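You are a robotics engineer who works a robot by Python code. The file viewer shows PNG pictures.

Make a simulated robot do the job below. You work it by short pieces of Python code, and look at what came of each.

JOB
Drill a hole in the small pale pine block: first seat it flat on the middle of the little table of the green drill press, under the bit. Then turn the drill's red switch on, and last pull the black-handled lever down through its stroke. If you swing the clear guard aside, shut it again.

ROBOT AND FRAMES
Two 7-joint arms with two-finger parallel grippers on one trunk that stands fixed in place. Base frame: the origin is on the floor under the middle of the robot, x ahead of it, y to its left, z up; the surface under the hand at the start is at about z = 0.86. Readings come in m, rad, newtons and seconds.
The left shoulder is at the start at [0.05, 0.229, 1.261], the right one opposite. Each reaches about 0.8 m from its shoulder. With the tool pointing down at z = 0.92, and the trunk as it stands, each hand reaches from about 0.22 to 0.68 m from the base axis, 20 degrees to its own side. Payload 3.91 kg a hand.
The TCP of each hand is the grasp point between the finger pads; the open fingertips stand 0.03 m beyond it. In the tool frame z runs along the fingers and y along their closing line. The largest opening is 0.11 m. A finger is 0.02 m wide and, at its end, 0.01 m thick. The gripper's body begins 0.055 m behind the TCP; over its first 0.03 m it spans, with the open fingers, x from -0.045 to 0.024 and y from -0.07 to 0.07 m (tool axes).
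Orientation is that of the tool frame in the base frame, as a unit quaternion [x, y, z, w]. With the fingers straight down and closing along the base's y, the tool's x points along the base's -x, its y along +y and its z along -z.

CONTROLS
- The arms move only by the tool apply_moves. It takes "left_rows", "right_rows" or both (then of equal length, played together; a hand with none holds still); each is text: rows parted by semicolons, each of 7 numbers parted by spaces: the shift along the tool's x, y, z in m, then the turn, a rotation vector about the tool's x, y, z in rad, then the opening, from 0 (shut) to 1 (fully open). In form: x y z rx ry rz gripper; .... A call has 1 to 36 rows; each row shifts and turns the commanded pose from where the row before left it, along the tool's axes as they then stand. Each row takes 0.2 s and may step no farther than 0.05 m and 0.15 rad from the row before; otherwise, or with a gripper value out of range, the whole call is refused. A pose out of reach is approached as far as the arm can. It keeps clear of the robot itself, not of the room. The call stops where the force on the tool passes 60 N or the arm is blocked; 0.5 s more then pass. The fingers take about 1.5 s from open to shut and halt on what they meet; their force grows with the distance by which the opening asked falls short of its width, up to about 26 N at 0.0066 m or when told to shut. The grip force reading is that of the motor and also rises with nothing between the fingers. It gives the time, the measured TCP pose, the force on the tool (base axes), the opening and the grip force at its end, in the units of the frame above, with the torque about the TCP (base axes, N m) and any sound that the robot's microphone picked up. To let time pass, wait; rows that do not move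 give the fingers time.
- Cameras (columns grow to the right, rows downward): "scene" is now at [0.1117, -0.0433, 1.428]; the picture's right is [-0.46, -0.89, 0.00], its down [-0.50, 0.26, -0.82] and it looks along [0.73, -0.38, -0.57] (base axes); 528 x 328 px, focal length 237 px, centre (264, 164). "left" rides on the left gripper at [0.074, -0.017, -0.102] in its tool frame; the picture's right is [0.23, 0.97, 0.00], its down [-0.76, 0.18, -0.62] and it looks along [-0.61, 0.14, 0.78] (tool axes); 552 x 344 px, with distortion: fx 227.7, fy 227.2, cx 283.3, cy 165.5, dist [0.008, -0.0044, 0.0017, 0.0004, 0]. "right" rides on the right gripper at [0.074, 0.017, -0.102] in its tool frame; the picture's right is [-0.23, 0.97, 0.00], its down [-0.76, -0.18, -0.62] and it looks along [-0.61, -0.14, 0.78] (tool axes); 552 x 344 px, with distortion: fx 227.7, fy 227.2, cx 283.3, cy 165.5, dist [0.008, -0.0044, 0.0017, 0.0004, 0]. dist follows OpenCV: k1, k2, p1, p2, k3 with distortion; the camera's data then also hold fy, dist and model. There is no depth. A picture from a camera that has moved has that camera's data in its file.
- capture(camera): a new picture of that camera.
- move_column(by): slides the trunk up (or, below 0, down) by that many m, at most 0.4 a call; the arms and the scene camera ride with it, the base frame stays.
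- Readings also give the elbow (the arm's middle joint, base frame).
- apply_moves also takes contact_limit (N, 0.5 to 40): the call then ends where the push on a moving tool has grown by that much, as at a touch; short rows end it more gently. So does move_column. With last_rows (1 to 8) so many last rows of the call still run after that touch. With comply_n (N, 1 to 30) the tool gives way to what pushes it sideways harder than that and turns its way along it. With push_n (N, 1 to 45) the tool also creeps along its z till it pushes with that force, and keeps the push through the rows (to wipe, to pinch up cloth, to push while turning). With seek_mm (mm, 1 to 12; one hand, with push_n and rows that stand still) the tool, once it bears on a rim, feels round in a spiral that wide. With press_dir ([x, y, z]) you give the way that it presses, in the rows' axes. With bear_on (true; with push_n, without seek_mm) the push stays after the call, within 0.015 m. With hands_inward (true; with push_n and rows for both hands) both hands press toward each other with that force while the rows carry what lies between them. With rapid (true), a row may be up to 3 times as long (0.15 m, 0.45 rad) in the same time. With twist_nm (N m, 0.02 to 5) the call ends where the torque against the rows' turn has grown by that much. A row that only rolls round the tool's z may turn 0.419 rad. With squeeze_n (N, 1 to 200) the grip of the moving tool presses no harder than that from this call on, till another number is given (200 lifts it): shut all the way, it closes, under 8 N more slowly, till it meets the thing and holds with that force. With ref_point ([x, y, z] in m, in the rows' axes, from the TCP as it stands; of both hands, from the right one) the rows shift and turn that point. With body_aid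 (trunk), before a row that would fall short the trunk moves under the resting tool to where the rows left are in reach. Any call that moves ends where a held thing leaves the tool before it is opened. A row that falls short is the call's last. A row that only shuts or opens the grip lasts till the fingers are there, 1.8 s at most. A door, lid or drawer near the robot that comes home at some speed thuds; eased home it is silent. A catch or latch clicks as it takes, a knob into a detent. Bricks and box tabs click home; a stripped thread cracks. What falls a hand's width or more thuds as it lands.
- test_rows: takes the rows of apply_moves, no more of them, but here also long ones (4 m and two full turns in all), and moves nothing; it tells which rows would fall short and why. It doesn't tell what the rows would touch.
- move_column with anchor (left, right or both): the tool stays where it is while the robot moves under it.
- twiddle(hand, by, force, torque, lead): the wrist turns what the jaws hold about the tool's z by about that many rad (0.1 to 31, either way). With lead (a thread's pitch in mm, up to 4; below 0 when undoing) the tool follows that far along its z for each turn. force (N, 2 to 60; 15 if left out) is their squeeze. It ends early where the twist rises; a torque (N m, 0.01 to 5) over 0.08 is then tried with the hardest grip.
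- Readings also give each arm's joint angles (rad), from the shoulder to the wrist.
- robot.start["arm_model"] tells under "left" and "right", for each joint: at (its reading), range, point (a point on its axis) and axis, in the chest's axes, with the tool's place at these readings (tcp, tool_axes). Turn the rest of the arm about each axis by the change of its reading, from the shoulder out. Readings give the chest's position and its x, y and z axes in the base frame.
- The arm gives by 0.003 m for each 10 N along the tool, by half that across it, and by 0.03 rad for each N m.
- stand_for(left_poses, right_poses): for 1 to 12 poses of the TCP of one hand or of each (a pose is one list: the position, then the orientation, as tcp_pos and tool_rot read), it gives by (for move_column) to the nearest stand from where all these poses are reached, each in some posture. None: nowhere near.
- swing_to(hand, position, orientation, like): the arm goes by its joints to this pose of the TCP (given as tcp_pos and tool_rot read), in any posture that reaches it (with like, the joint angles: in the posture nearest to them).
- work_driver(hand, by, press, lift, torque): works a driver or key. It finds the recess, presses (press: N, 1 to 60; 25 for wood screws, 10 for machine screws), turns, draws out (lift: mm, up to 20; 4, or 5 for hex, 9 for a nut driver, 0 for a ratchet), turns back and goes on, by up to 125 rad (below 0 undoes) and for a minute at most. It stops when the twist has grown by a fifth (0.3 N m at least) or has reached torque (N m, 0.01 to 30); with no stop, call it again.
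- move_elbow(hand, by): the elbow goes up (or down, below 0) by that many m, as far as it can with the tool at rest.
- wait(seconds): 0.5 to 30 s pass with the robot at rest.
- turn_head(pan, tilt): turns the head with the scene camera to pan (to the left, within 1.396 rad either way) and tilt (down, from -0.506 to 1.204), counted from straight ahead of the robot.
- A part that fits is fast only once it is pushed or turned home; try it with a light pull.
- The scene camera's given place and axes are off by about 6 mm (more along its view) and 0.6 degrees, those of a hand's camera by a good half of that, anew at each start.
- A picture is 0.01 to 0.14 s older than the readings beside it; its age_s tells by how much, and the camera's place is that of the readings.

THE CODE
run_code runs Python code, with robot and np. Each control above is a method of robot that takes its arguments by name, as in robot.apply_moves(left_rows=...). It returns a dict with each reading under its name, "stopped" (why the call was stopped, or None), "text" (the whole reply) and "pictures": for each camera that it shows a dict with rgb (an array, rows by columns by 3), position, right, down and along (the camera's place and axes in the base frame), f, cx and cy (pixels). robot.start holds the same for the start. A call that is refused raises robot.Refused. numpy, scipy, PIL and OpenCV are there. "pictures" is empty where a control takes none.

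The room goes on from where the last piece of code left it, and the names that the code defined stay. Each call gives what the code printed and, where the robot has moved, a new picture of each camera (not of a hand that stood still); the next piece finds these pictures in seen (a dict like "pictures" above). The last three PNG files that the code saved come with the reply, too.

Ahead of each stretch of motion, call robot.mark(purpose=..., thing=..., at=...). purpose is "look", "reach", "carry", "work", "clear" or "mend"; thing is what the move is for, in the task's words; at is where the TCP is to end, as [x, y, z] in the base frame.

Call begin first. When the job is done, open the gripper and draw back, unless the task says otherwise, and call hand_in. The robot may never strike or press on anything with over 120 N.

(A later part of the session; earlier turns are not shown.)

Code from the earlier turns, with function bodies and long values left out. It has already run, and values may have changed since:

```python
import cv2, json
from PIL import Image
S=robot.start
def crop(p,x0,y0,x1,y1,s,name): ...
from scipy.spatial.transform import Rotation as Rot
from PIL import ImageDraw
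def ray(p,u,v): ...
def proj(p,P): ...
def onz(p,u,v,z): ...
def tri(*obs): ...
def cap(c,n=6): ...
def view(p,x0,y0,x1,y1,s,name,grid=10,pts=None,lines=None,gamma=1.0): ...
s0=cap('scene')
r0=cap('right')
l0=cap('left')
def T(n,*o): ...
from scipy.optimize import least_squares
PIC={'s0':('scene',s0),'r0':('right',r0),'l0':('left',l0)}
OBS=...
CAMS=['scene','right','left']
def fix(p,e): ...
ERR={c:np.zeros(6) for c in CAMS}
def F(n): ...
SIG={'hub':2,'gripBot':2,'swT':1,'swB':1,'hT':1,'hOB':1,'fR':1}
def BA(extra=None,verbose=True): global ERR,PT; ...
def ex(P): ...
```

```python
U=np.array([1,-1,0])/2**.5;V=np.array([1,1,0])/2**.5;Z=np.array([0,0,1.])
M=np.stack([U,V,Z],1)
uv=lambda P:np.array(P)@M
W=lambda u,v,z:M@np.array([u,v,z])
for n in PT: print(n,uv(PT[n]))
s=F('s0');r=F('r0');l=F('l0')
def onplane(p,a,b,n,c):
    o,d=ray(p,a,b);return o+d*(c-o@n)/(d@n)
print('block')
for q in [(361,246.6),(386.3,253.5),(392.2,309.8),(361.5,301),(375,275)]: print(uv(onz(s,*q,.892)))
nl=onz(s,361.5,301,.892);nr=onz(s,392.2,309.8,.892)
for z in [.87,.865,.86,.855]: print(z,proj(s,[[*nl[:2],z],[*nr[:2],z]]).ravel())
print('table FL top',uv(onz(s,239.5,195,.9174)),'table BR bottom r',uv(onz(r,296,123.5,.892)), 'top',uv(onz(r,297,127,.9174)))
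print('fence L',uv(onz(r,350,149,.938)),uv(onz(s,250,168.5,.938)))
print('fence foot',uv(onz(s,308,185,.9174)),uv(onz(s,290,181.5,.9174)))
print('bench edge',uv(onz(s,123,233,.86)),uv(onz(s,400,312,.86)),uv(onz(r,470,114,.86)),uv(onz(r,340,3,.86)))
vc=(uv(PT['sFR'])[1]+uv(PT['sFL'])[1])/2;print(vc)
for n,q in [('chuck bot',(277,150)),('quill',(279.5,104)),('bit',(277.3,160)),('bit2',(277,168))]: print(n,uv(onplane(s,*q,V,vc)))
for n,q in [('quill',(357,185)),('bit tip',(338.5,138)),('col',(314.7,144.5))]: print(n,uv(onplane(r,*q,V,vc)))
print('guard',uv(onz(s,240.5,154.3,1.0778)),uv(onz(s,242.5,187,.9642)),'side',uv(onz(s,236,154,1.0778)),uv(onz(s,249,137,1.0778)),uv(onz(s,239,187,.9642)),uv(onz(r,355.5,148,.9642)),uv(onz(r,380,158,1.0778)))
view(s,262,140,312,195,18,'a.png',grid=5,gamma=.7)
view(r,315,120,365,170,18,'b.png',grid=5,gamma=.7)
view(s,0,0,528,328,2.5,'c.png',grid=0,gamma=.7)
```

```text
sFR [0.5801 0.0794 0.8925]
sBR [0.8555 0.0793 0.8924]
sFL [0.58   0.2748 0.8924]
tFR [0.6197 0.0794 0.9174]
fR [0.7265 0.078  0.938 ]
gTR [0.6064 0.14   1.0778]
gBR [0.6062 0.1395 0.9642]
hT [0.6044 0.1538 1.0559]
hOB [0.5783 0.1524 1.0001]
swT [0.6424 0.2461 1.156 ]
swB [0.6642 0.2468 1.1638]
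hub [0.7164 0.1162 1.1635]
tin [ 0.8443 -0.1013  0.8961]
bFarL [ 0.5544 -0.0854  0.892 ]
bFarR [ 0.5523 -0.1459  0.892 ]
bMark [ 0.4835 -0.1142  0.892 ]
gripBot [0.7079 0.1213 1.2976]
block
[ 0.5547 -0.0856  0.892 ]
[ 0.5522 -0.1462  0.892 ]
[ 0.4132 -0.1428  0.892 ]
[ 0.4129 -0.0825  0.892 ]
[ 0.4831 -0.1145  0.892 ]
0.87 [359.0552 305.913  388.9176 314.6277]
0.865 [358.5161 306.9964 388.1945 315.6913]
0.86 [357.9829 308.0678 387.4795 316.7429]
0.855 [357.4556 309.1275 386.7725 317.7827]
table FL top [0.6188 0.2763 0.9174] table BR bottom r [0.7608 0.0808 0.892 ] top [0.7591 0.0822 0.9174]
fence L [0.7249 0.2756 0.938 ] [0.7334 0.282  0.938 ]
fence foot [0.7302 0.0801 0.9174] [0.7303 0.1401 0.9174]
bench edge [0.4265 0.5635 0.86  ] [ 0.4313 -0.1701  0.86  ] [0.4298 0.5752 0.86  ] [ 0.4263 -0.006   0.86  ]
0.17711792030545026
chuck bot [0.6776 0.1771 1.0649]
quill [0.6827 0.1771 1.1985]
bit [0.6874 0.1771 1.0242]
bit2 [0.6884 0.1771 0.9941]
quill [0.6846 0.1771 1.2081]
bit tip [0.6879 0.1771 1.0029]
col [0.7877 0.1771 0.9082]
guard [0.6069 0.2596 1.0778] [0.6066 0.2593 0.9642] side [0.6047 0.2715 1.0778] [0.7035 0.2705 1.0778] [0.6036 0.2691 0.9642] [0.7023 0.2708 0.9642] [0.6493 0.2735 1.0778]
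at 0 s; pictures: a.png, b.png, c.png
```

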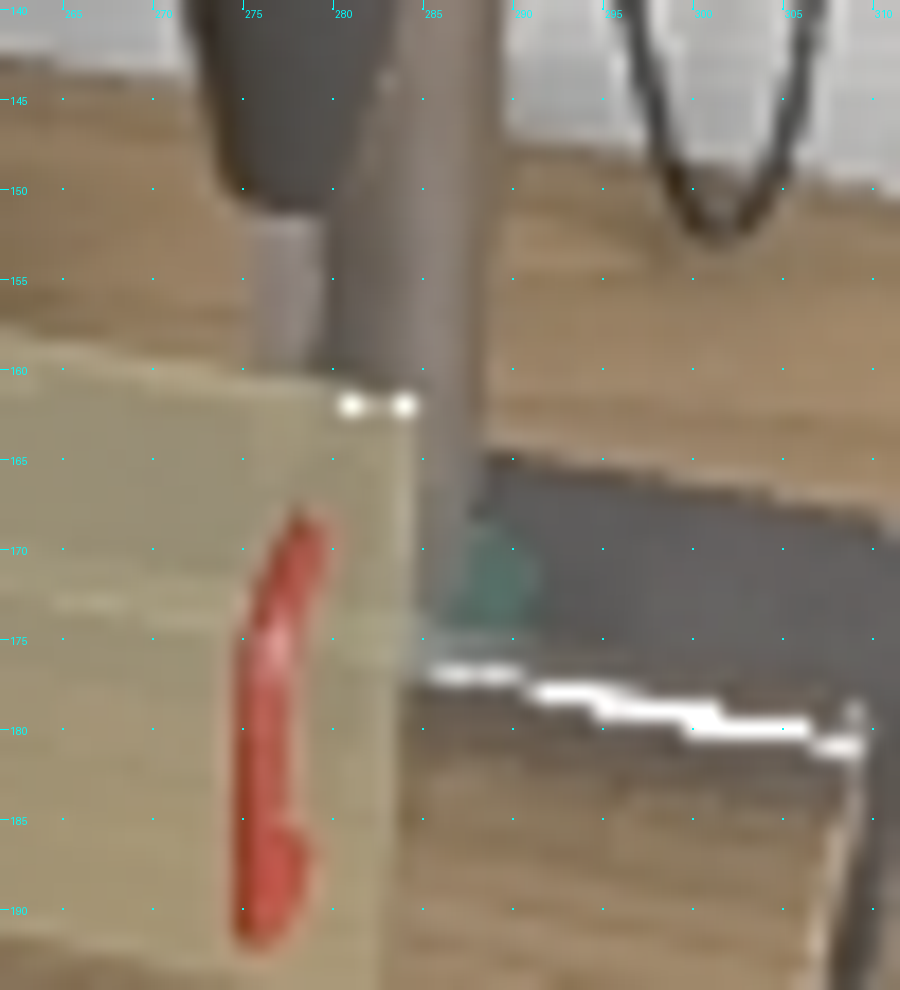

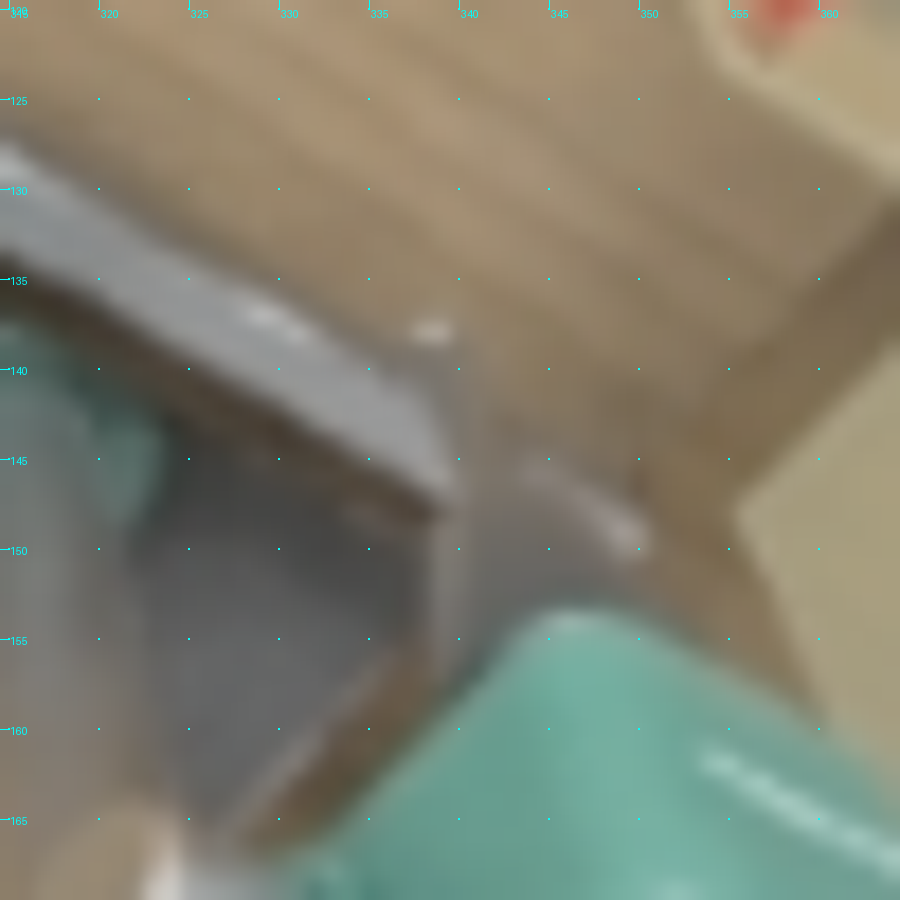

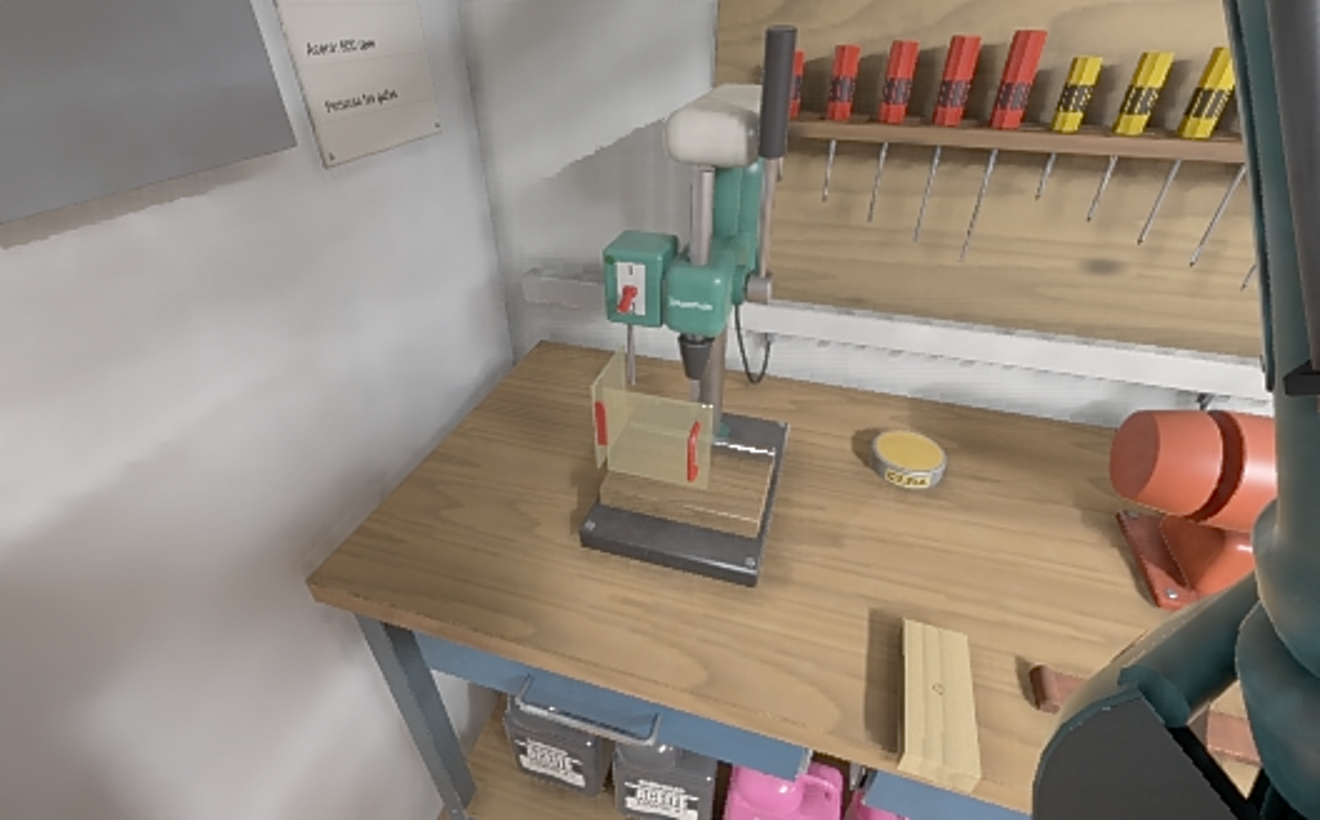

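```python
AM=S['arm_model']['right']
at=np.array(AM['at']);rng=np.array(AM['range']);pts=np.array(AM['point']);axs=np.array(AM['axis']);axs/=np.linalg.norm(axs,axis=1)[:,None]
def fk(q,chest=np.array([0,0,1.26])):
    R=np.eye(3);t=np.zeros(3);J=[]
    for i in range(7):
        J.append(R@pts[i]+t+chest)
        Ri=Rot.from_rotvec(axs[i]*(q[i]-at[i])).as_matrix()
        t=t+R@(pts[i]-Ri@pts[i]);R=R@Ri
    return R@np.array(AM['tcp'])+t+chest,R@np.array(AM['tool_axes']).T,np.array(J)
def ik(P,R,q0,w=1e-3,chest=np.array([0,0,1.26])):
    def f(q):
        p,r_,_=fk(q,chest);return np.concatenate([p-P,.3*Rot.from_matrix(R.T@r_).as_rotvec(),w*(q-q0)])
    s=least_squares(f,np.clip(q0,rng[:,0]+1e-3,rng[:,1]-1e-3),bounds=(rng[:,0],rng[:,1]))
    return s.x,np.linalg.norm(s.fun[:6])
def frame(z,x):
    z=np.array(z,float);z/=np.linalg.norm(z);x=np.array(x,float);x=x-z*(x@z);x/=np.linalg.norm(x)
    return np.stack([x,np.cross(z,x),z],1)
def tool(head,pitch,camup=True):
    h=np.radians(head);p=np.radians(pitch);d=U*np.cos(h)+V*np.sin(h)
    return frame(d*np.cos(p)-Z*np.sin(p),(d*np.sin(p)+Z*np.cos(p))*(1 if camup else -1))
rs=np.random.RandomState(0)
def sols(P,R,n=40):
    out=[]
    for i in range(n):
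        q,e=ik(P,R,rs.uniform(rng[:,0],rng[:,1]),1e-4)
        if e<1e-3: out.append((np.min(np.minimum(q-rng[:,0],rng[:,1]-q)),q))
    out.sort(key=lambda a:-a[0]);return out
for cu in [True,False]:
    for nm,P,R in [('pick',W(.435,-.113,.895),tool(-1.3,45,cu)),('place',W(.685,.129,.95),tool(90,45,cu))]:
        print(cu,nm)
        for m,q in sols(P,R)[:12:2]: print('  ',round(m,2),q.round(2),fk(q)[2][3].round(2))
```

```text
True pick
   0.09 [-0.9   0.77 -0.04  2.42  2.76  1.31  1.59] [-0.11 -0.44  1.11]
   0.09 [ 0.51  1.42 -1.74  2.42 -0.21 -1.56 -0.77] [ 0.08 -0.53  1.2 ]
   0.09 [ 0.32  1.42 -1.53  2.42 -0.22 -1.55 -0.8 ] [ 0.07 -0.53  1.2 ]
   0.09 [ 0.2   1.42 -1.41  2.42 -0.22 -1.55 -0.82] [ 0.07 -0.53  1.19]
   0.09 [-0.18  1.39 -1.    2.42 -0.25 -1.53 -0.89] [ 0.05 -0.53  1.19]
   0.09 [-0.9   0.78 -0.05  2.42 -0.38 -1.31 -1.55] [-0.11 -0.45  1.11]
True place
   1.12 [ 0.86  1.03 -1.02  1.16 -1.17  0.84 -1.06] [ 0.19 -0.49  1.15]
   1.12 [ 1.04  1.07 -1.34  1.16 -0.97  0.75 -1.13] [ 0.2  -0.49  1.18]
   0.9 [ 1.24  1.08 -1.66  1.16 -0.75  0.68 -1.22] [ 0.21 -0.49  1.2 ]
   0.87 [ 0.67  0.94 -0.64  1.16  1.72 -0.98  2.13] [ 0.18 -0.47  1.12]
   0.67 [ 1.07  1.07 -1.38  1.16  2.2  -0.74  2.  ] [ 0.2  -0.49  1.18]
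   0.56 [ 1.44  1.05 -2.    1.16 -0.48  0.61 -1.37] [ 0.22 -0.49  1.23]
False pick
   0.09 [-0.89  0.42  0.1   2.42  2.75  1.17 -1.91] [-0.16 -0.36  1.07]
   0.09 [ 1.08  1.36 -2.35  2.42 -0.17 -1.58  2.48] [ 0.11 -0.53  1.21]
   0.09 [ 0.51  1.41 -1.74  2.42 -0.21 -1.56  2.37] [ 0.08 -0.53  1.2 ]
   0.09 [ 0.1   1.41 -1.31  2.42 -0.23 -1.54  2.3 ] [ 0.06 -0.53  1.19]
   0.09 [-0.01  1.41 -1.19  2.42 -0.24 -1.54  2.28] [ 0.06 -0.53  1.19]
   0.09 [-0.85  0.18  0.19  2.42 -0.36 -1.08  0.98] [-0.17 -0.29  1.04]
False place
   1.06 [ 0.72  0.97 -0.77  1.16  1.8  -0.93 -1.02] [ 0.18 -0.48  1.13]
   1.02 [ 1.11  1.08 -1.46  1.16 -0.89  0.72  1.98] [ 0.2  -0.49  1.19]
   0.99 [ 1.04  1.07 -1.34  1.16 -0.97  0.75  2.02] [ 0.2  -0.49  1.18]
   0.97 [ 0.99  1.06 -1.25  1.16 -1.03  0.77  2.04] [ 0.19 -0.49  1.17]
   0.94 [ 1.22  1.08 -1.63  1.16 -0.78  0.68  1.93] [ 0.2  -0.49  1.2 ]
   0.85 [ 1.27  1.07 -1.71  1.16 -0.71  0.66  1.9 ] [ 0.21 -0.49  1.21]
at 0 s; pictures: none, as the robot has not moved
```

```python
print('brown',uv(onz(s,412,270,.87)),uv(onz(s,415,283,.86)),uv(onz(s,417,266,.885)))
X,e=tri((s,467,185),(r,163,63));print('grinder end',uv(X),e)
X,e=tri((s,450,183),(r,172,66));print('grinder end',uv(X),e)
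for q in [(311.8,11),(308.3,61.5),(305,109)]: print('lever',uv(onplane(s,*q,V,.116)),uv(onplane(s,*q,V,.112)))
for q in [(324.5,177),(337,206)]: print('lever r',uv(onplane(r,*q,V,.116)),uv(onplane(r,*q,V,.112)))
q0=np.array(S['right_joint angles'])
Rp=tool(-1.3,40);Ppre=W(.49,-.1145,.96);Pg=W(.438,-.113,.896)
for seed in [[.3,1.3,-1.4,2.4,-.2,-1.5,-.8],[-.3,1.1,-.6,2.4,-.2,-1.5,-1.1],[.9,1.3,-2.1,2.4,-.2,-1.5,-.8],[-.8,.5,0,2.4,2.7,1.3,1.5]]:
    q1,e=ik(Ppre,Rp,np.array(seed));print(q1.round(2),e,ik(Pg,Rp,q1)[0].round(2))
    for t in np.linspace(0,1,9):
        p,R_,J=fk(q0+(q1-q0)*t);print('   ',uv(p).round(2),uv(J[5]).round(2),uv(J[3]).round(2))
view(s,400,140,528,328,6,'a.png')
view(r,0,0,270,140,4,'b.png',grid=20)
view(l,95,60,165,130,14,'c.png',grid=5,gamma=.7)
```

```text
brown [ 0.5392 -0.21    0.87  ] [ 0.5122 -0.2149  0.86  ] [ 0.5428 -0.2167  0.885 ]
grinder end [ 0.7361 -0.3188  1.0185] [0.0093 0.0093]
grinder end [ 0.7407 -0.2937  1.0097] [0. 0.]
lever [0.6525 0.116  1.3989] [0.6211 0.112  1.4001]
lever [0.6817 0.116  1.3037] [0.6485 0.112  1.3105]
lever [0.7199 0.116  1.1784] [0.6845 0.112  1.1926]
lever r [0.7185 0.116  1.185 ] [0.7148 0.112  1.191 ]
lever r [0.7028 0.116  1.285 ] [0.6994 0.112  1.2895]
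[ 0.35  1.62 -1.35  2.5  -0.09 -1.47 -0.89] 2.4136662448557115e-06 [ 0.22  1.37 -1.47  2.39 -0.32 -1.63 -0.8 ]
    [ 0.54 -0.11  1.48] [ 0.54 -0.11  1.67] [0.3  0.   1.52]
    [ 0.56 -0.3   1.42] [ 0.57 -0.21  1.59] [ 0.39 -0.    1.47]
    [ 0.47 -0.43  1.49] [ 0.54 -0.26  1.56] [ 0.46 -0.03  1.4 ]
    [ 0.38 -0.37  1.64] [ 0.49 -0.23  1.57] [ 0.49 -0.06  1.32]
    [ 0.39 -0.16  1.73] [ 0.47 -0.13  1.56] [ 0.51 -0.12  1.26]
    [0.49 0.08 1.62] [ 0.48 -0.02  1.47] [ 0.5  -0.18  1.21]
    [0.57 0.18 1.36] [0.48 0.03 1.31] [ 0.48 -0.25  1.2 ]
    [0.57 0.1  1.09] [ 0.43 -0.01  1.16] [ 0.45 -0.31  1.21]
    [ 0.49 -0.11  0.96] [ 0.34 -0.11  1.08] [ 0.42 -0.34  1.26]
[-0.31  1.65 -0.71  2.5  -0.08 -1.47 -0.84] 7.147968216850776e-06 [-0.35  1.32 -0.85  2.39 -0.37 -1.58 -0.94]
    [ 0.54 -0.11  1.48] [ 0.54 -0.11  1.67] [0.3  0.   1.52]
    [ 0.58 -0.28  1.38] [ 0.61 -0.19  1.55] [0.4  0.01 1.45]
    [ 0.52 -0.41  1.43] [ 0.59 -0.25  1.49] [ 0.47 -0.01  1.35]
    [ 0.46 -0.4   1.57] [ 0.56 -0.25  1.49] [ 0.5  -0.07  1.26]
    [ 0.49 -0.21  1.66] [ 0.53 -0.18  1.48] [ 0.5  -0.14  1.19]
    [0.57 0.01 1.58] [ 0.52 -0.08  1.42] [ 0.47 -0.22  1.15]
    [0.62 0.12 1.33] [ 0.5  -0.02  1.29] [ 0.45 -0.29  1.17]
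    [0.59 0.06 1.08] [ 0.44 -0.03  1.15] [ 0.43 -0.33  1.21]
    [ 0.49 -0.11  0.96] [ 0.34 -0.11  1.08] [ 0.43 -0.33  1.27]
[ 1.    1.63 -1.98  2.5  -0.1  -1.46 -0.93] 3.1944665617403362e-06 [ 0.8   1.35 -2.09  2.39 -0.26 -1.66 -0.69]
    [ 0.54 -0.11  1.48] [ 0.54 -0.11  1.67] [0.3  0.   1.52]
    [ 0.54 -0.32  1.45] [ 0.54 -0.24  1.62] [ 0.38 -0.02  1.49]
    [ 0.4  -0.44  1.53] [ 0.47 -0.29  1.62] [ 0.44 -0.04  1.44]
    [ 0.28 -0.36  1.68] [ 0.41 -0.23  1.63] [ 0.48 -0.08  1.39]
    [ 0.28 -0.12  1.76] [ 0.4  -0.11  1.61] [ 0.5  -0.12  1.33]
    [0.4  0.13 1.65] [0.43 0.01 1.51] [ 0.5  -0.17  1.28]
    [0.53 0.22 1.39] [0.45 0.05 1.34] [ 0.49 -0.23  1.25]
    [0.57 0.11 1.11] [ 0.43 -0.    1.17] [ 0.46 -0.29  1.24]
    [ 0.49 -0.11  0.96] [ 0.34 -0.11  1.08] [ 0.41 -0.35  1.25]
[-0.8   0.5   0.24  2.49  2.86  1.28  1.15] 0.009223124792321066 [-0.89  0.37  0.08  2.39  2.61  1.1   1.27]
    [ 0.54 -0.11  1.48] [ 0.54 -0.11  1.67] [0.3  0.   1.52]
    [ 0.6  -0.11  1.34] [ 0.63 -0.1   1.53] [0.38 0.05 1.44]
    [ 0.62 -0.16  1.23] [ 0.65 -0.12  1.42] [0.43 0.07 1.32]
    [ 0.62 -0.23  1.17] [ 0.63 -0.14  1.34] [0.45 0.05 1.19]
    [ 0.62 -0.28  1.16] [ 0.6  -0.14  1.28] [ 0.42 -0.01  1.08]
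    [ 0.63 -0.28  1.16] [ 0.56 -0.12  1.23] [ 0.37 -0.09  1.  ]
    [ 0.64 -0.23  1.14] [ 0.51 -0.1   1.17] [ 0.3  -0.19  0.97]
    [ 0.6  -0.16  1.06] [ 0.43 -0.09  1.11] [ 0.23 -0.28  0.99]
    [ 0.49 -0.11  0.96] [ 0.34 -0.11  1.08] [ 0.18 -0.36  1.06]
at 0 s; pictures: a.png, b.png, c.png
```

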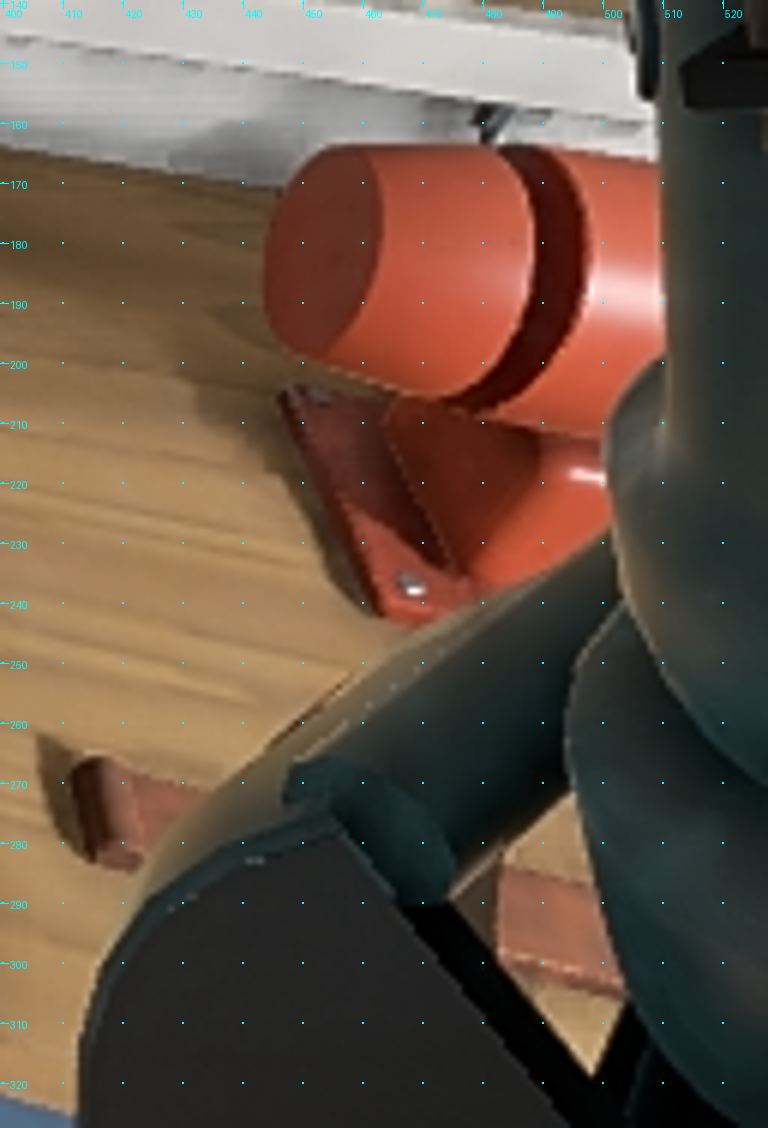

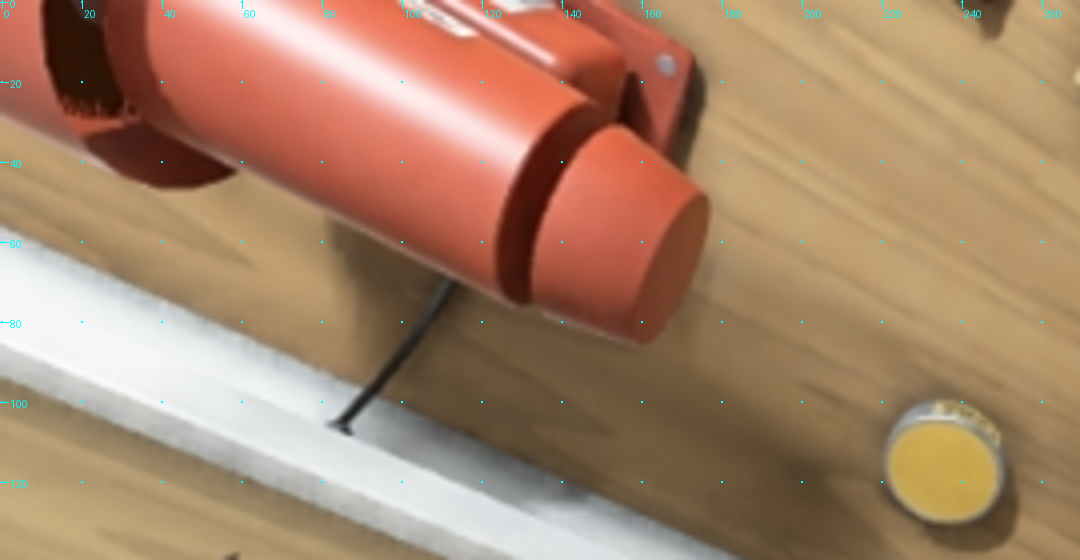

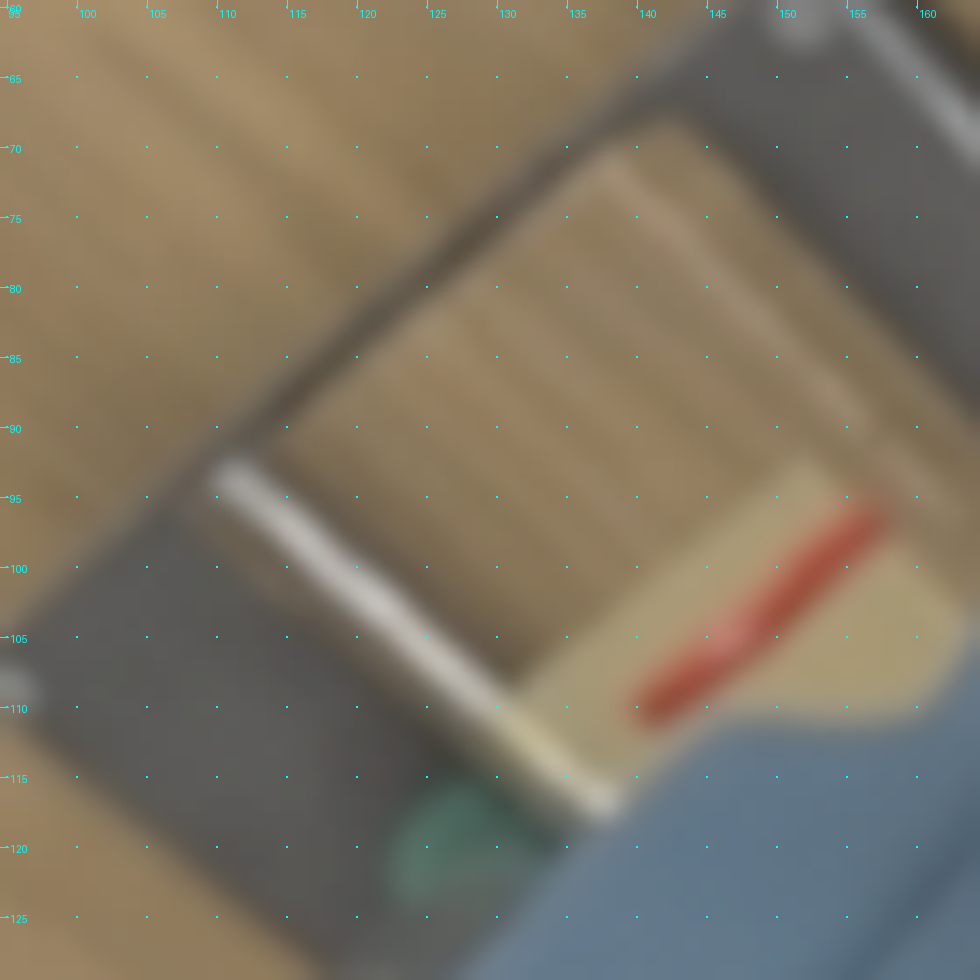

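```python
from scipy.interpolate import PchipInterpolator
from scipy.spatial.transform import Slerp, RotationSpline
ST=S
def cur(): return np.array(ST['right_tcp_pos']),Rot.from_quat(ST['right_tool_rot']).as_matrix()
def torows(poses,P=None,R=None):
    if P is None: P,R=cur()
    out=[]
    for p,r_,g in poses:
        out.append(' '.join('%.5f'%a for a in [*(R.T@(p-P)),*Rot.from_matrix(R.T@r_).as_rotvec(),g]));P,R=p,r_
    return '; '.join(out)
def path(wps,g0,vmax=.04,wmax=.125,P=None,R=None,nmin=3):
    # smooth path through waypoints (p,R,g), eased at both ends
    if P is None: P,R=cur()
    Ps=np.array([P]+[w[0] for w in wps]);Rs=Rot.from_matrix([R]+[w[1] for w in wps]);G=[g0]+[w[2] for w in wps]
    c=[max(np.linalg.norm(Ps[i+1]-Ps[i])/vmax,(Rs[i].inv()*Rs[i+1]).magnitude()/wmax,1e-3) for i in range(len(wps))]
    t=np.concatenate([[0],np.cumsum(c)]);fp=PchipInterpolator(t,uv(Ps));fr=Slerp(t,Rs)
    n=max(nmin,int(np.ceil(t[-1])))
    while True:
        w=np.array([min(1,(i+1)/3,(n-i)/3) for i in range(n)]);ts=np.minimum(np.cumsum(w)/w.sum()*t[-1],t[-1])
        pp=np.vstack([P,fp(ts)@M.T]);rr=fr(np.concatenate([[0],ts]))
        if np.linalg.norm(np.diff(pp,axis=0),axis=1).max()<=min(.049,vmax*1.2) and (rr[:-1].inv()*rr[1:]).magnitude().max()<=min(.148,wmax*1.15): break
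        n+=1
    return [(pp[i+1],rr[i+1].as_matrix(),float(np.interp(ts[i],t,G))) for i in range(n)]
def rep(x):
    global ST
    ST=x;P,R=cur()
    print('stopped',x['stopped'],'t',x['time_s'],'tcp uvz',uv(P),'z',uv(R[:,2]),'y',uv(R[:,1]),'\n F',uv(x['right_ft_force']).round(1),'T',uv(x['right_ft_torque']).round(2),'w',x['right_gripper_width'],'gf',x['right_grip_force'],'\n q',x['right_joint angles'],'elbow',uv(x['right_elbow']),'chest',x['chest position'])
    for k in x:
        if k not in S: print(k,x[k])
def go(poses,**k):
    x=robot.apply_moves(right_rows=torows(poses),**k);rep(x);return x
for pit in [30,35]:
    Rp=tool(-1.3,pit);q=np.array([-.8,.5,0,2.3,2.5,1.3,1.3])
    for P in [W(.52,-.115,.99),W(.49,-.1145,.95),W(.46,-.114,.893)]:
        q,e=ik(P,Rp,q);print(pit,uv(P),q.round(2),round(e,4))
Rp=tool(-1.3,32)
pa=path([(W(.55,-.115,1.12),tool(-15,45),.85),(W(.50,-.1145,.955),Rp,.85)],1.)
print(len(pa))
rest=[(W(.46,-.114,.893),Rp,.85),(W(.49,-.114,.95),Rp,.85),(W(.58,-.11,.98),tool(45,32),.85),(W(.67,-.04,.98),tool(90,32),.85),(W(.68,.155,.95),tool(90,32),.85)]
x=robot.test_rows(right_rows=torows(pa+rest));print(x)
```

```text
30 [ 0.52  -0.115  0.99 ] [-0.8   0.62  0.29  2.48  2.8   1.24  1.26] 0.0
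30 [ 0.49   -0.1145  0.95  ] [-0.85  0.53  0.16  2.43  2.6   1.16  1.34] 0.0
30 [ 0.46  -0.114  0.893] [-0.87  0.43  0.02  2.29  2.36  1.05  1.48] 0.0
35 [ 0.52  -0.115  0.99 ] [-0.72  0.5   0.3   2.49  2.86  1.27  1.09] 0.0123
35 [ 0.49   -0.1145  0.95  ] [-0.81  0.43  0.24  2.45  2.76  1.16  1.15] 0.0
35 [ 0.46  -0.114  0.893] [-0.85  0.32  0.11  2.32  2.53  1.01  1.27] 0.0
22
{'stopped': None, 'text': "right hand would fall short: row 8, 9, 10, 11, 12, 13, 14, 15, 16, 17, 18, 19, 20, 21, 22, 23, 24, 25, 26, 27 (row 8: the arm would meet the robot's body; short by 0.013 m and 0.087 rad; another posture of the arm reaches the last pose; with body_aid the robot looks for a place from which the rows are in reach)", 'right hand would fall short': "row 8, 9, 10, 11, 12, 13, 14, 15, 16, 17, 18, 19, 20, 21, 22, 23, 24, 25, 26, 27 (row 8: the arm would meet the robot's body; short by 0.013 m and 0.087 rad; another posture of the arm reaches the last pose; with body_aid the robot looks for a place from which the rows are in reach)", 'pictures': {}}
at 0 s; pictures: scene
```

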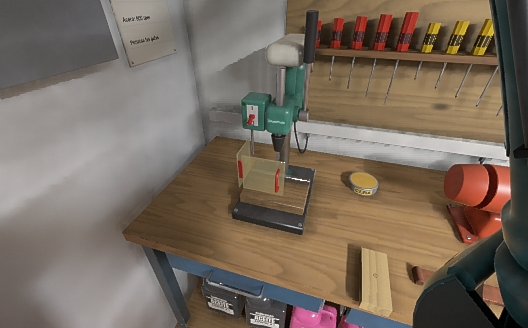

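```python
HP=np.array([[0,.065,.03],[0,-.065,.03],[.1,.017,-.1],[-.045,.07,-.055],[-.045,-.07,-.055],[.024,.07,-.055],[.024,-.07,-.055]])
def boxd(p,lo,hi): return np.linalg.norm(np.maximum(0,np.maximum(np.array(lo)-p,p-np.array(hi))),axis=-1)
OB={'grinder':([.64,-.75,.86],[.82,-.29,1.075]),'press':([.57,.065,.86],[.9,.29,1.22]),'lever':([.66,.1,1.2],[.9,.23,1.42]),'bench':([.425,-2,0],[1.2,.57,.86])}
def clear(q):
    p,R_,J=fk(q);H=uv(p+HP@R_.T);A=uv(np.vstack([np.linspace(J[3],J[5],6),(J[5]+p)/2]))
    return {k:min(boxd(H,*b).min(),boxd(A,*b).min()-.055) for k,b in OB.items()}
def evalswing(qa,qb,show=False):
    pa_,pb=fk(qa)[0],fk(qb)[0];d=(pb-pa_)/np.linalg.norm(pb-pa_);dev=0;C={k:9 for k in OB};L=0;pl=pa_
    for i,t in enumerate(np.linspace(0,1,25)):
        q=qa+(qb-qa)*t;p,R_,J=fk(q);dev=max(dev,np.linalg.norm(np.cross(p-pa_,d)));L+=np.linalg.norm(p-pl);pl=p
        c=clear(q);C={k:min(C[k],round(c[k],3)) for k in C}
        if show and i%3==0: print('    ',uv(p).round(2),uv(R_[:,2]).round(2),uv(J[3]).round(2))
    return round(dev,3),round(L,2),C
Rp=tool(-1.3,30)
for P in [W(.50,-.115,.97),W(.53,-.115,1.0)]:
  for seed in [[-.5,.1,.3,2.4,2.5,1.,.9],[-.8,.4,.2,2.4,2.6,1.1,1.2],[-.8,.8,0,2.4,2.7,1.3,1.6],[-.6,1.1,-.3,2.4,2.7,1.3,1.9],[0,1.3,-1,2.4,2.8,1.3,2.2],[0,1.3,-1,2.4,-.3,-1.3,-.9]]:
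    q,e=ik(P,Rp,np.array(seed));print(uv(P),q.round(2),round(e,4),fk(q)[2][3].round(2),evalswing(q0,q))
for wp in [[(W(.66,-.115,1.25),tool(-60,60),.85),(W(.62,-.115,1.05),tool(-10,40),.85)],[(W(.58,-.25,1.25),tool(-80,60),.85),(W(.56,-.18,1.05),tool(-30,40),.85)],[(W(.58,-.1,1.2),tool(-120,80),.85),(W(.56,-.11,1.0),tool(-50,60),.85)]]:
    pa=path(wp+[(W(.50,-.1145,.955),Rp,.85)],1.);print(len(pa),robot.test_rows(right_rows=torows(pa+rest))['text'])
```

```text
[ 0.5   -0.115  0.97 ] [-0.72  0.15  0.34  2.47  2.75  1.02  0.86] 0.0 [-0.14 -0.28  1.02] (np.float64(0.182), np.float64(0.68), {'grinder': np.float64(0.038), 'press': np.float64(0.033), 'lever': np.float64(0.101), 'bench': np.float64(0.095)})
[ 0.5   -0.115  0.97 ] [-0.81  0.44  0.25  2.47  2.69  1.14  1.17] 0.0 [-0.14 -0.36  1.05] (np.float64(0.207), np.float64(0.75), {'grinder': np.float64(0.034), 'press': np.float64(0.047), 'lever': np.float64(0.116), 'bench': np.float64(0.095)})
[ 0.5   -0.115  0.97 ] [-0.9   0.83  0.15  2.47  2.69  1.33  1.57] 0.0 [-0.1  -0.46  1.12] (np.float64(0.238), np.float64(0.9), {'grinder': np.float64(0.072), 'press': np.float64(0.054), 'lever': np.float64(0.132), 'bench': np.float64(0.095)})
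[ 0.5   -0.115  0.97 ] [-0.96  1.11  0.08  2.47  2.73  1.45  1.84] 0.0 [-0.05 -0.51  1.17] (np.float64(0.259), np.float64(1.03), {'grinder': np.float64(0.096), 'press': np.float64(0.057), 'lever': np.float64(0.142), 'bench': np.float64(0.095)})
[ 0.5   -0.115  0.97 ] [-0.03  1.57 -1.03  2.47  2.86  1.61  2.27] 0.0 [ 0.06 -0.54  1.24] (np.float64(0.236), np.float64(1.19), {'grinder': np.float64(0.142), 'press': np.float64(0.008), 'lever': np.float64(0.059), 'bench': np.float64(0.095)})
[ 0.5   -0.115  0.97 ] [-0.03  1.57 -1.03  2.47 -0.28 -1.61 -0.87] 0.0 [ 0.06 -0.54  1.24] (np.float64(0.321), np.float64(1.83), {'grinder': np.float64(0.142), 'press': np.float64(-0.028), 'lever': np.float64(0.016), 'bench': np.float64(0.094)})
[ 0.53  -0.115  1.   ] [-0.76  0.59  0.33  2.48  2.86  1.25  1.18] 0.0003 [-0.11 -0.41  1.06] (np.float64(0.224), np.float64(0.8), {'grinder': np.float64(0.044), 'press': np.float64(0.05), 'lever': np.float64(0.126), 'bench': np.float64(0.096)})
[ 0.53  -0.115  1.   ] [-0.78  0.64  0.33  2.48  2.86  1.26  1.22] 0.0002 [-0.11 -0.42  1.07] (np.float64(0.229), np.float64(0.82), {'grinder': np.float64(0.049), 'press': np.float64(0.051), 'lever': np.float64(0.127), 'bench': np.float64(0.096)})
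[ 0.53  -0.115  1.   ] [-0.81  0.71  0.32  2.48  2.86  1.28  1.3 ] 0.0002 [-0.1  -0.44  1.09] (np.float64(0.238), np.float64(0.86), {'grinder': np.float64(0.055), 'press': np.float64(0.052), 'lever': np.float64(0.128), 'bench': np.float64(0.099)})
[ 0.53  -0.115  1.   ] [-0.82  0.74  0.31  2.48  2.86  1.29  1.33] 0.0003 [-0.1  -0.44  1.09] (np.float64(0.241), np.float64(0.87), {'grinder': np.float64(0.057), 'press': np.float64(0.053), 'lever': np.float64(0.129), 'bench': np.float64(0.1)})
[ 0.53  -0.115  1.   ] [ 1.69  1.79 -2.57  2.48  2.86  1.44  2.05] 0.0115 [-0.   -0.53  1.24] (np.float64(0.342), np.float64(1.59), {'grinder': np.float64(0.137), 'press': np.float64(0.005), 'lever': np.float64(0.048), 'bench': np.float64(0.122)})
[ 0.53  -0.115  1.   ] [ 0.06  1.7  -0.99  2.48 -0.15 -1.5  -0.87] 0.0 [ 0.06 -0.54  1.28] (np.float64(0.341), np.float64(1.83), {'grinder': np.float64(0.139), 'press': np.float64(-0.022), 'lever': np.float64(0.011), 'bench': np.float64(0.125)})
23 right hand would fall short: row 24, 25 (row 24: joint 2, 3 at its end (1 is at the shoulder); short by 0.048 m and 0.017 rad; another posture of the arm reaches the last pose; with body_aid the robot looks for a place from which the rows are in reach)
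21 right hand would fall short: row 22, 23 (row 22: joint 2, 3 at its end (1 is at the shoulder); short by 0.05 m and 0.017 rad; another posture of the arm reaches the last pose; with body_aid the robot looks for a place from which the rows are in reach)
27 right hand would fall short: row 28, 29 (row 28: joint 2, 3 at its end (1 is at the shoulder); short by 0.048 m and 0.017 rad; another posture of the arm reaches the last pose; with body_aid the robot looks for a place from which the rows are in reach)
at 0 s; pictures: scene
```

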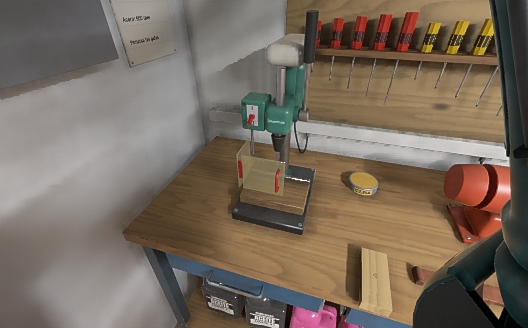

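```python
res=[]
for hd in [-1.3,-15,-30]:
 for pit in [22,30,40]:
  for P in [W(.47,-.115,.96),W(.50,-.115,.98),W(.47,-.15,.98),W(.50,-.16,1.0)]:
   for seed in [[-.7,.15,.3,2.4,2.6,1.,.9],[-.8,.35,.2,2.4,2.6,1.1,1.1],[-.8,.6,.1,2.4,2.6,1.2,1.3]]:
    q,e=ik(P,tool(hd,pit),np.array(seed))
    m=np.min(np.minimum(q-rng[:,0],rng[:,1]-q))
    if e<1e-4 and m>.02:
        dev,L,C=evalswing(q0,q);res.append((min(C.values()),hd,pit,uv(P),q.round(2),dev,L,fk(q)[2][3].round(2)))
res.sort(key=lambda a:-a[0])
for a in res[:40]: print(*a)
```

```text
0.049 -30 40 [ 0.5   -0.115  0.98 ] [-0.38  0.41  0.13  2.42  2.7   1.84  1.21] 0.142 0.61 [-0.04 -0.35  0.99]
0.048 -15 30 [ 0.5   -0.115  0.98 ] [-0.63  0.48  0.11  2.46  2.59  1.5   1.28] 0.177 0.68 [-0.1  -0.38  1.03]
0.048 -30 30 [ 0.5  -0.16  1.  ] [-0.58  0.44  0.22  2.48  2.59  1.7   1.27] 0.14 0.61 [-0.09 -0.36  1.02]
0.047 -1.3 22 [ 0.5   -0.115  0.98 ] [-0.86  0.54  0.16  2.45  2.46  1.15  1.41] 0.21 0.77 [-0.14 -0.39  1.07]
0.047 -15 30 [ 0.47  -0.115  0.96 ] [-0.71  0.41  0.03  2.46  2.46  1.45  1.34] 0.172 0.68 [-0.12 -0.35  1.03]
0.047 -30 22 [ 0.5  -0.16  1.  ] [-0.6   0.4   0.15  2.44  2.38  1.63  1.33] 0.134 0.6 [-0.09 -0.35  1.02]
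0.047 -30 40 [ 0.47  -0.115  0.96 ] [-0.48  0.33  0.06  2.45  2.59  1.78  1.26] 0.143 0.63 [-0.07 -0.33  0.99]
0.046 -1.3 22 [ 0.47  -0.115  0.96 ] [-0.91  0.49  0.06  2.43  2.3   1.13  1.49] 0.2 0.75 [-0.15 -0.38  1.08]
0.046 -15 22 [ 0.5   -0.115  0.98 ] [-0.65  0.45  0.05  2.42  2.37  1.42  1.35] 0.17 0.66 [-0.1  -0.36  1.03]
0.046 -30 30 [ 0.5   -0.115  0.98 ] [-0.42  0.36  0.04  2.39  2.44  1.73  1.25] 0.136 0.6 [-0.05 -0.34  0.99]
0.046 -30 30 [ 0.47 -0.15  0.98] [-0.63  0.35  0.11  2.49  2.45  1.67  1.32] 0.138 0.61 [-0.1  -0.34  1.01]
0.044 -15 22 [ 0.47 -0.15  0.98] [-0.87  0.42  0.11  2.49  2.33  1.34  1.45] 0.168 0.68 [-0.15 -0.36  1.06]
0.041 -15 22 [ 0.47  -0.115  0.96 ] [-0.73  0.39 -0.03  2.4   2.24  1.39  1.43] 0.164 0.66 [-0.13 -0.35  1.03]
0.041 -30 30 [ 0.5  -0.16  1.  ] [-0.52  0.21  0.29  2.48  2.51  1.57  1.08] 0.121 0.59 [-0.08 -0.3   0.99]
0.041 -30 40 [ 0.5   -0.115  0.98 ] [-0.34  0.19  0.21  2.42  2.58  1.73  1.01] 0.124 0.58 [-0.03 -0.29  0.97]
0.04 -15 30 [ 0.5   -0.115  0.98 ] [-0.59  0.26  0.19  2.46  2.55  1.37  1.08] 0.16 0.64 [-0.1  -0.31  1.  ]
0.04 -30 22 [ 0.47 -0.15  0.98] [-0.65  0.33  0.04  2.43  2.24  1.61  1.38] 0.132 0.6 [-0.11 -0.33  1.01]
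0.038 -30 30 [ 0.47  -0.115  0.96 ] [-0.51  0.29 -0.02  2.39  2.34  1.68  1.32] 0.136 0.61 [-0.08 -0.32  0.99]
0.038 -30 40 [ 0.47  -0.115  0.96 ] [-0.45  0.11  0.15  2.45  2.49  1.65  1.07] 0.129 0.61 [-0.07 -0.27  0.97]
0.037 -1.3 22 [ 0.5   -0.115  0.98 ] [-0.81  0.31  0.24  2.45  2.48  1.    1.19] 0.195 0.7 [-0.15 -0.33  1.04]
0.036 -30 22 [ 0.5   -0.115  0.98 ] [-0.45  0.33 -0.01  2.34  2.25  1.66  1.31] 0.131 0.59 [-0.06 -0.33  0.99]
0.036 -30 22 [ 0.5  -0.16  1.  ] [-0.56  0.17  0.23  2.44  2.31  1.46  1.16] 0.119 0.58 [-0.09 -0.29  0.99]
0.036 -30 30 [ 0.5   -0.115  0.98 ] [-0.4   0.14  0.14  2.39  2.34  1.58  1.08] 0.121 0.58 [-0.05 -0.27  0.97]
0.036 -30 30 [ 0.5  -0.16  1.  ] [-0.45  0.    0.37  2.48  2.45  1.43  0.9 ] 0.104 0.57 [-0.07 -0.24  0.97]
0.035 -15 30 [ 0.47  -0.115  0.96 ] [-0.69  0.18  0.12  2.46  2.42  1.3   1.15] 0.16 0.65 [-0.13 -0.29  1.01]
0.035 -30 30 [ 0.47 -0.15  0.98] [-0.59  0.12  0.19  2.49  2.37  1.51  1.14] 0.124 0.6 [-0.11 -0.27  0.99]
0.034 -15 22 [ 0.5   -0.115  0.98 ] [-0.63  0.21  0.14  2.42  2.33  1.25  1.18] 0.156 0.63 [-0.11 -0.3   1.  ]
0.034 -15 30 [ 0.5   -0.115  0.98 ] [-0.54  0.04  0.27  2.46  2.53  1.25  0.89] 0.144 0.61 [-0.09 -0.25  0.99]
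0.034 -30 40 [ 0.5   -0.115  0.98 ] [-0.29 -0.02  0.29  2.42  2.48  1.6   0.83] 0.107 0.57 [-0.02 -0.23  0.96]
0.032 -15 22 [ 0.47 -0.15  0.98] [-0.83  0.17  0.2   2.49  2.31  1.15  1.27] 0.156 0.64 [-0.16 -0.29  1.04]
0.032 -30 22 [ 0.47 -0.15  0.98] [-0.63  0.1   0.13  2.43  2.17  1.42  1.24] 0.122 0.59 [-0.12 -0.26  1.  ]
0.031 -1.3 22 [ 0.47  -0.115  0.96 ] [-0.88  0.23  0.16  2.43  2.32  0.94  1.28] 0.189 0.7 [-0.17 -0.3   1.05]
0.031 -15 22 [ 0.47  -0.115  0.96 ] [-0.72  0.15  0.07  2.4   2.2   1.2   1.28] 0.155 0.64 [-0.14 -0.28  1.02]
0.03 -1.3 22 [ 0.5   -0.115  0.98 ] [-0.75  0.11  0.31  2.45  2.54  0.87  0.97] 0.18 0.67 [-0.15 -0.27  1.02]
0.029 -30 22 [ 0.5   -0.115  0.98 ] [-0.44  0.12  0.09  2.34  2.16  1.48  1.17] 0.121 0.58 [-0.06 -0.27  0.97]
0.028 -30 30 [ 0.47  -0.115  0.96 ] [-0.51  0.07  0.08  2.39  2.25  1.51  1.16] 0.126 0.6 [-0.08 -0.25  0.98]
0.027 -30 22 [ 0.5  -0.16  1.  ] [-0.5  -0.04  0.32  2.44  2.26  1.28  1.01] 0.105 0.57 [-0.08 -0.22  0.98]
0.026 -30 40 [ 0.47  -0.115  0.96 ] [-0.41 -0.11  0.24  2.45  2.42  1.51  0.9 ] 0.117 0.6 [-0.06 -0.2   0.97]
0.024 -15 22 [ 0.5   -0.115  0.98 ] [-0.59 -0.01  0.23  2.42  2.32  1.08  1.  ] 0.143 0.61 [-0.11 -0.23  0.99]
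0.024 -15 30 [ 0.47  -0.115  0.96 ] [-0.65 -0.04  0.21  2.46  2.41  1.14  0.97] 0.149 0.63 [-0.12 -0.22  1.  ]
at 0 s; pictures: none, as the robot has not moved
```

```python
P=W(.50,-.115,.98);R_=tool(-18,30);q,e=ik(P,R_,np.array([-.6,.48,.11,2.46,2.57,1.55,1.28]));print(q,e,evalswing(q0,q))
robot.mark(purpose='reach',thing='small pale pine block',at=W(.46,-.114,.893).tolist())
x=robot.swing_to(hand='right',position=P.tolist(),orientation=Rot.from_matrix(R_).as_quat().tolist(),like=q.tolist());rep(x)
s1=cap('scene');r1=cap('right');PIC['r1']=('right',r1);PIC['s1']=('scene',s1)
view(F('r1'),0,0,552,344,2.5,'a.png',grid=20,pts=[PT[k] for k in ['bFarL','bFarR','bMark','sFR','tFR']]+[nl,nr])
```

```text
[-0.5873  0.4693  0.0893  2.4521  2.5684  1.5598  1.2795] 2.27227225843722e-07 (np.float64(0.169), np.float64(0.66), {'grinder': np.float64(0.07), 'press': np.float64(0.048), 'lever': np.float64(0.125), 'bench': np.float64(0.095)})
stopped None t 6.4 tcp uvz [ 0.5006 -0.1154  0.9797] z [ 0.8257 -0.2645 -0.4983] y [-0.3068 -0.9518 -0.0032] 
 F [-0.6 -0.3  0.1] T [ 0.03 -0.01  0.04] w 0.1099 gf 0.1 
 q [-0.581, 0.403, 0.113, 2.45, 2.548, 1.518, 1.225] elbow [ 0.1867 -0.3113  1.0116] chest [-0.0001, 0.0001, 1.2596]
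at 6 s; pictures: scene, right, a.png
```

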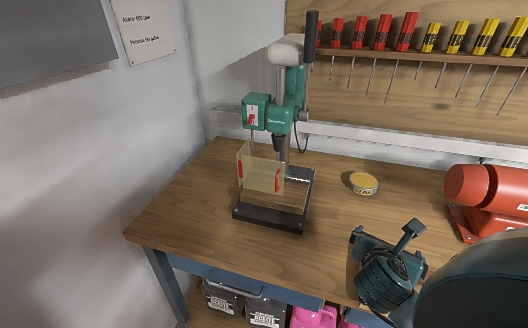

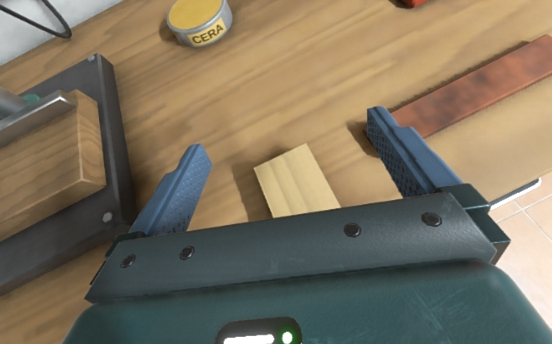

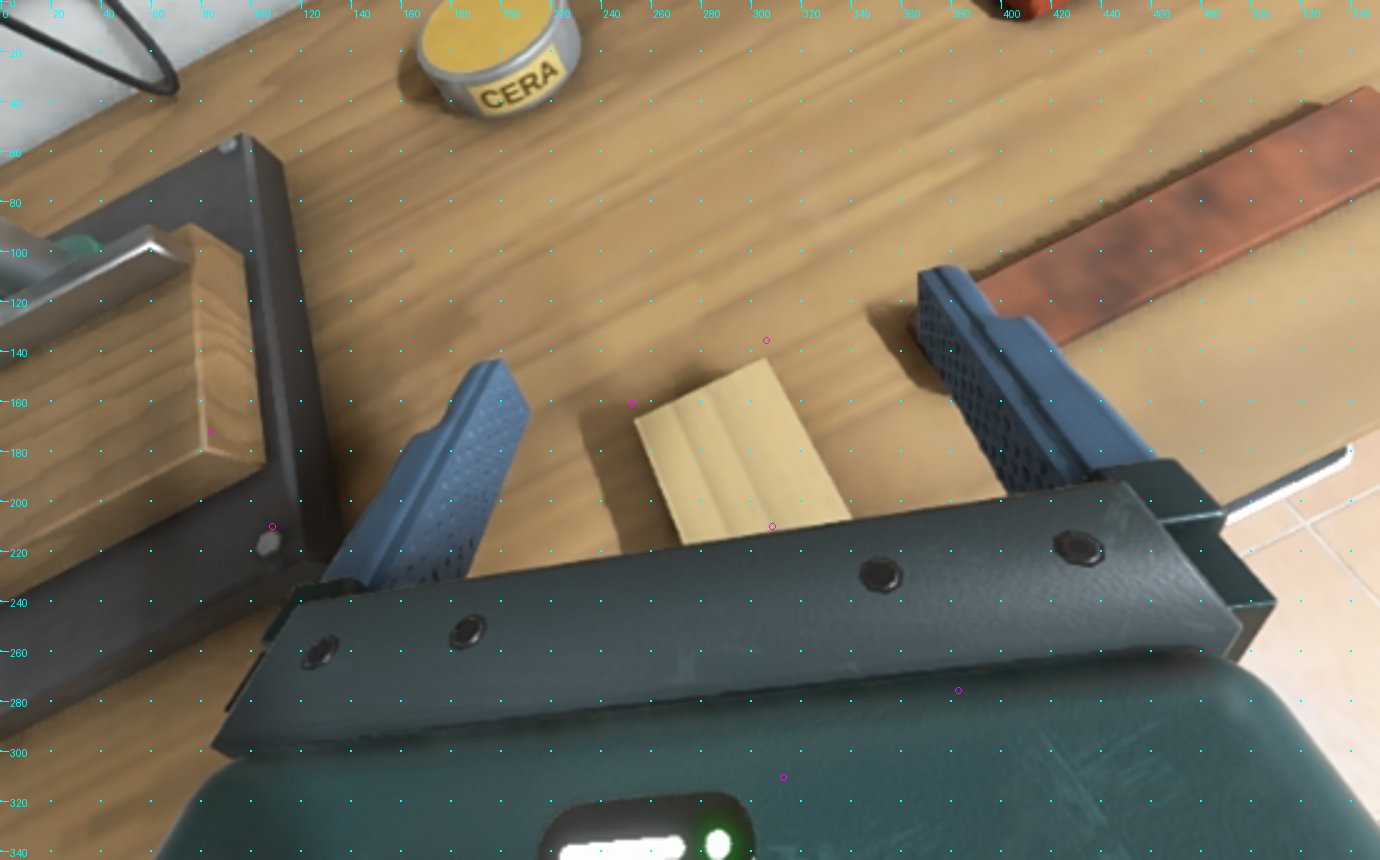

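```python
view(r1,30,40,130,130,11,'a.png')
view(r1,60,160,140,240,12,'b.png')
view(r1,240,130,350,225,10,'c.png')
```

```text
at 6 s; pictures: a.png, b.png, c.png
```

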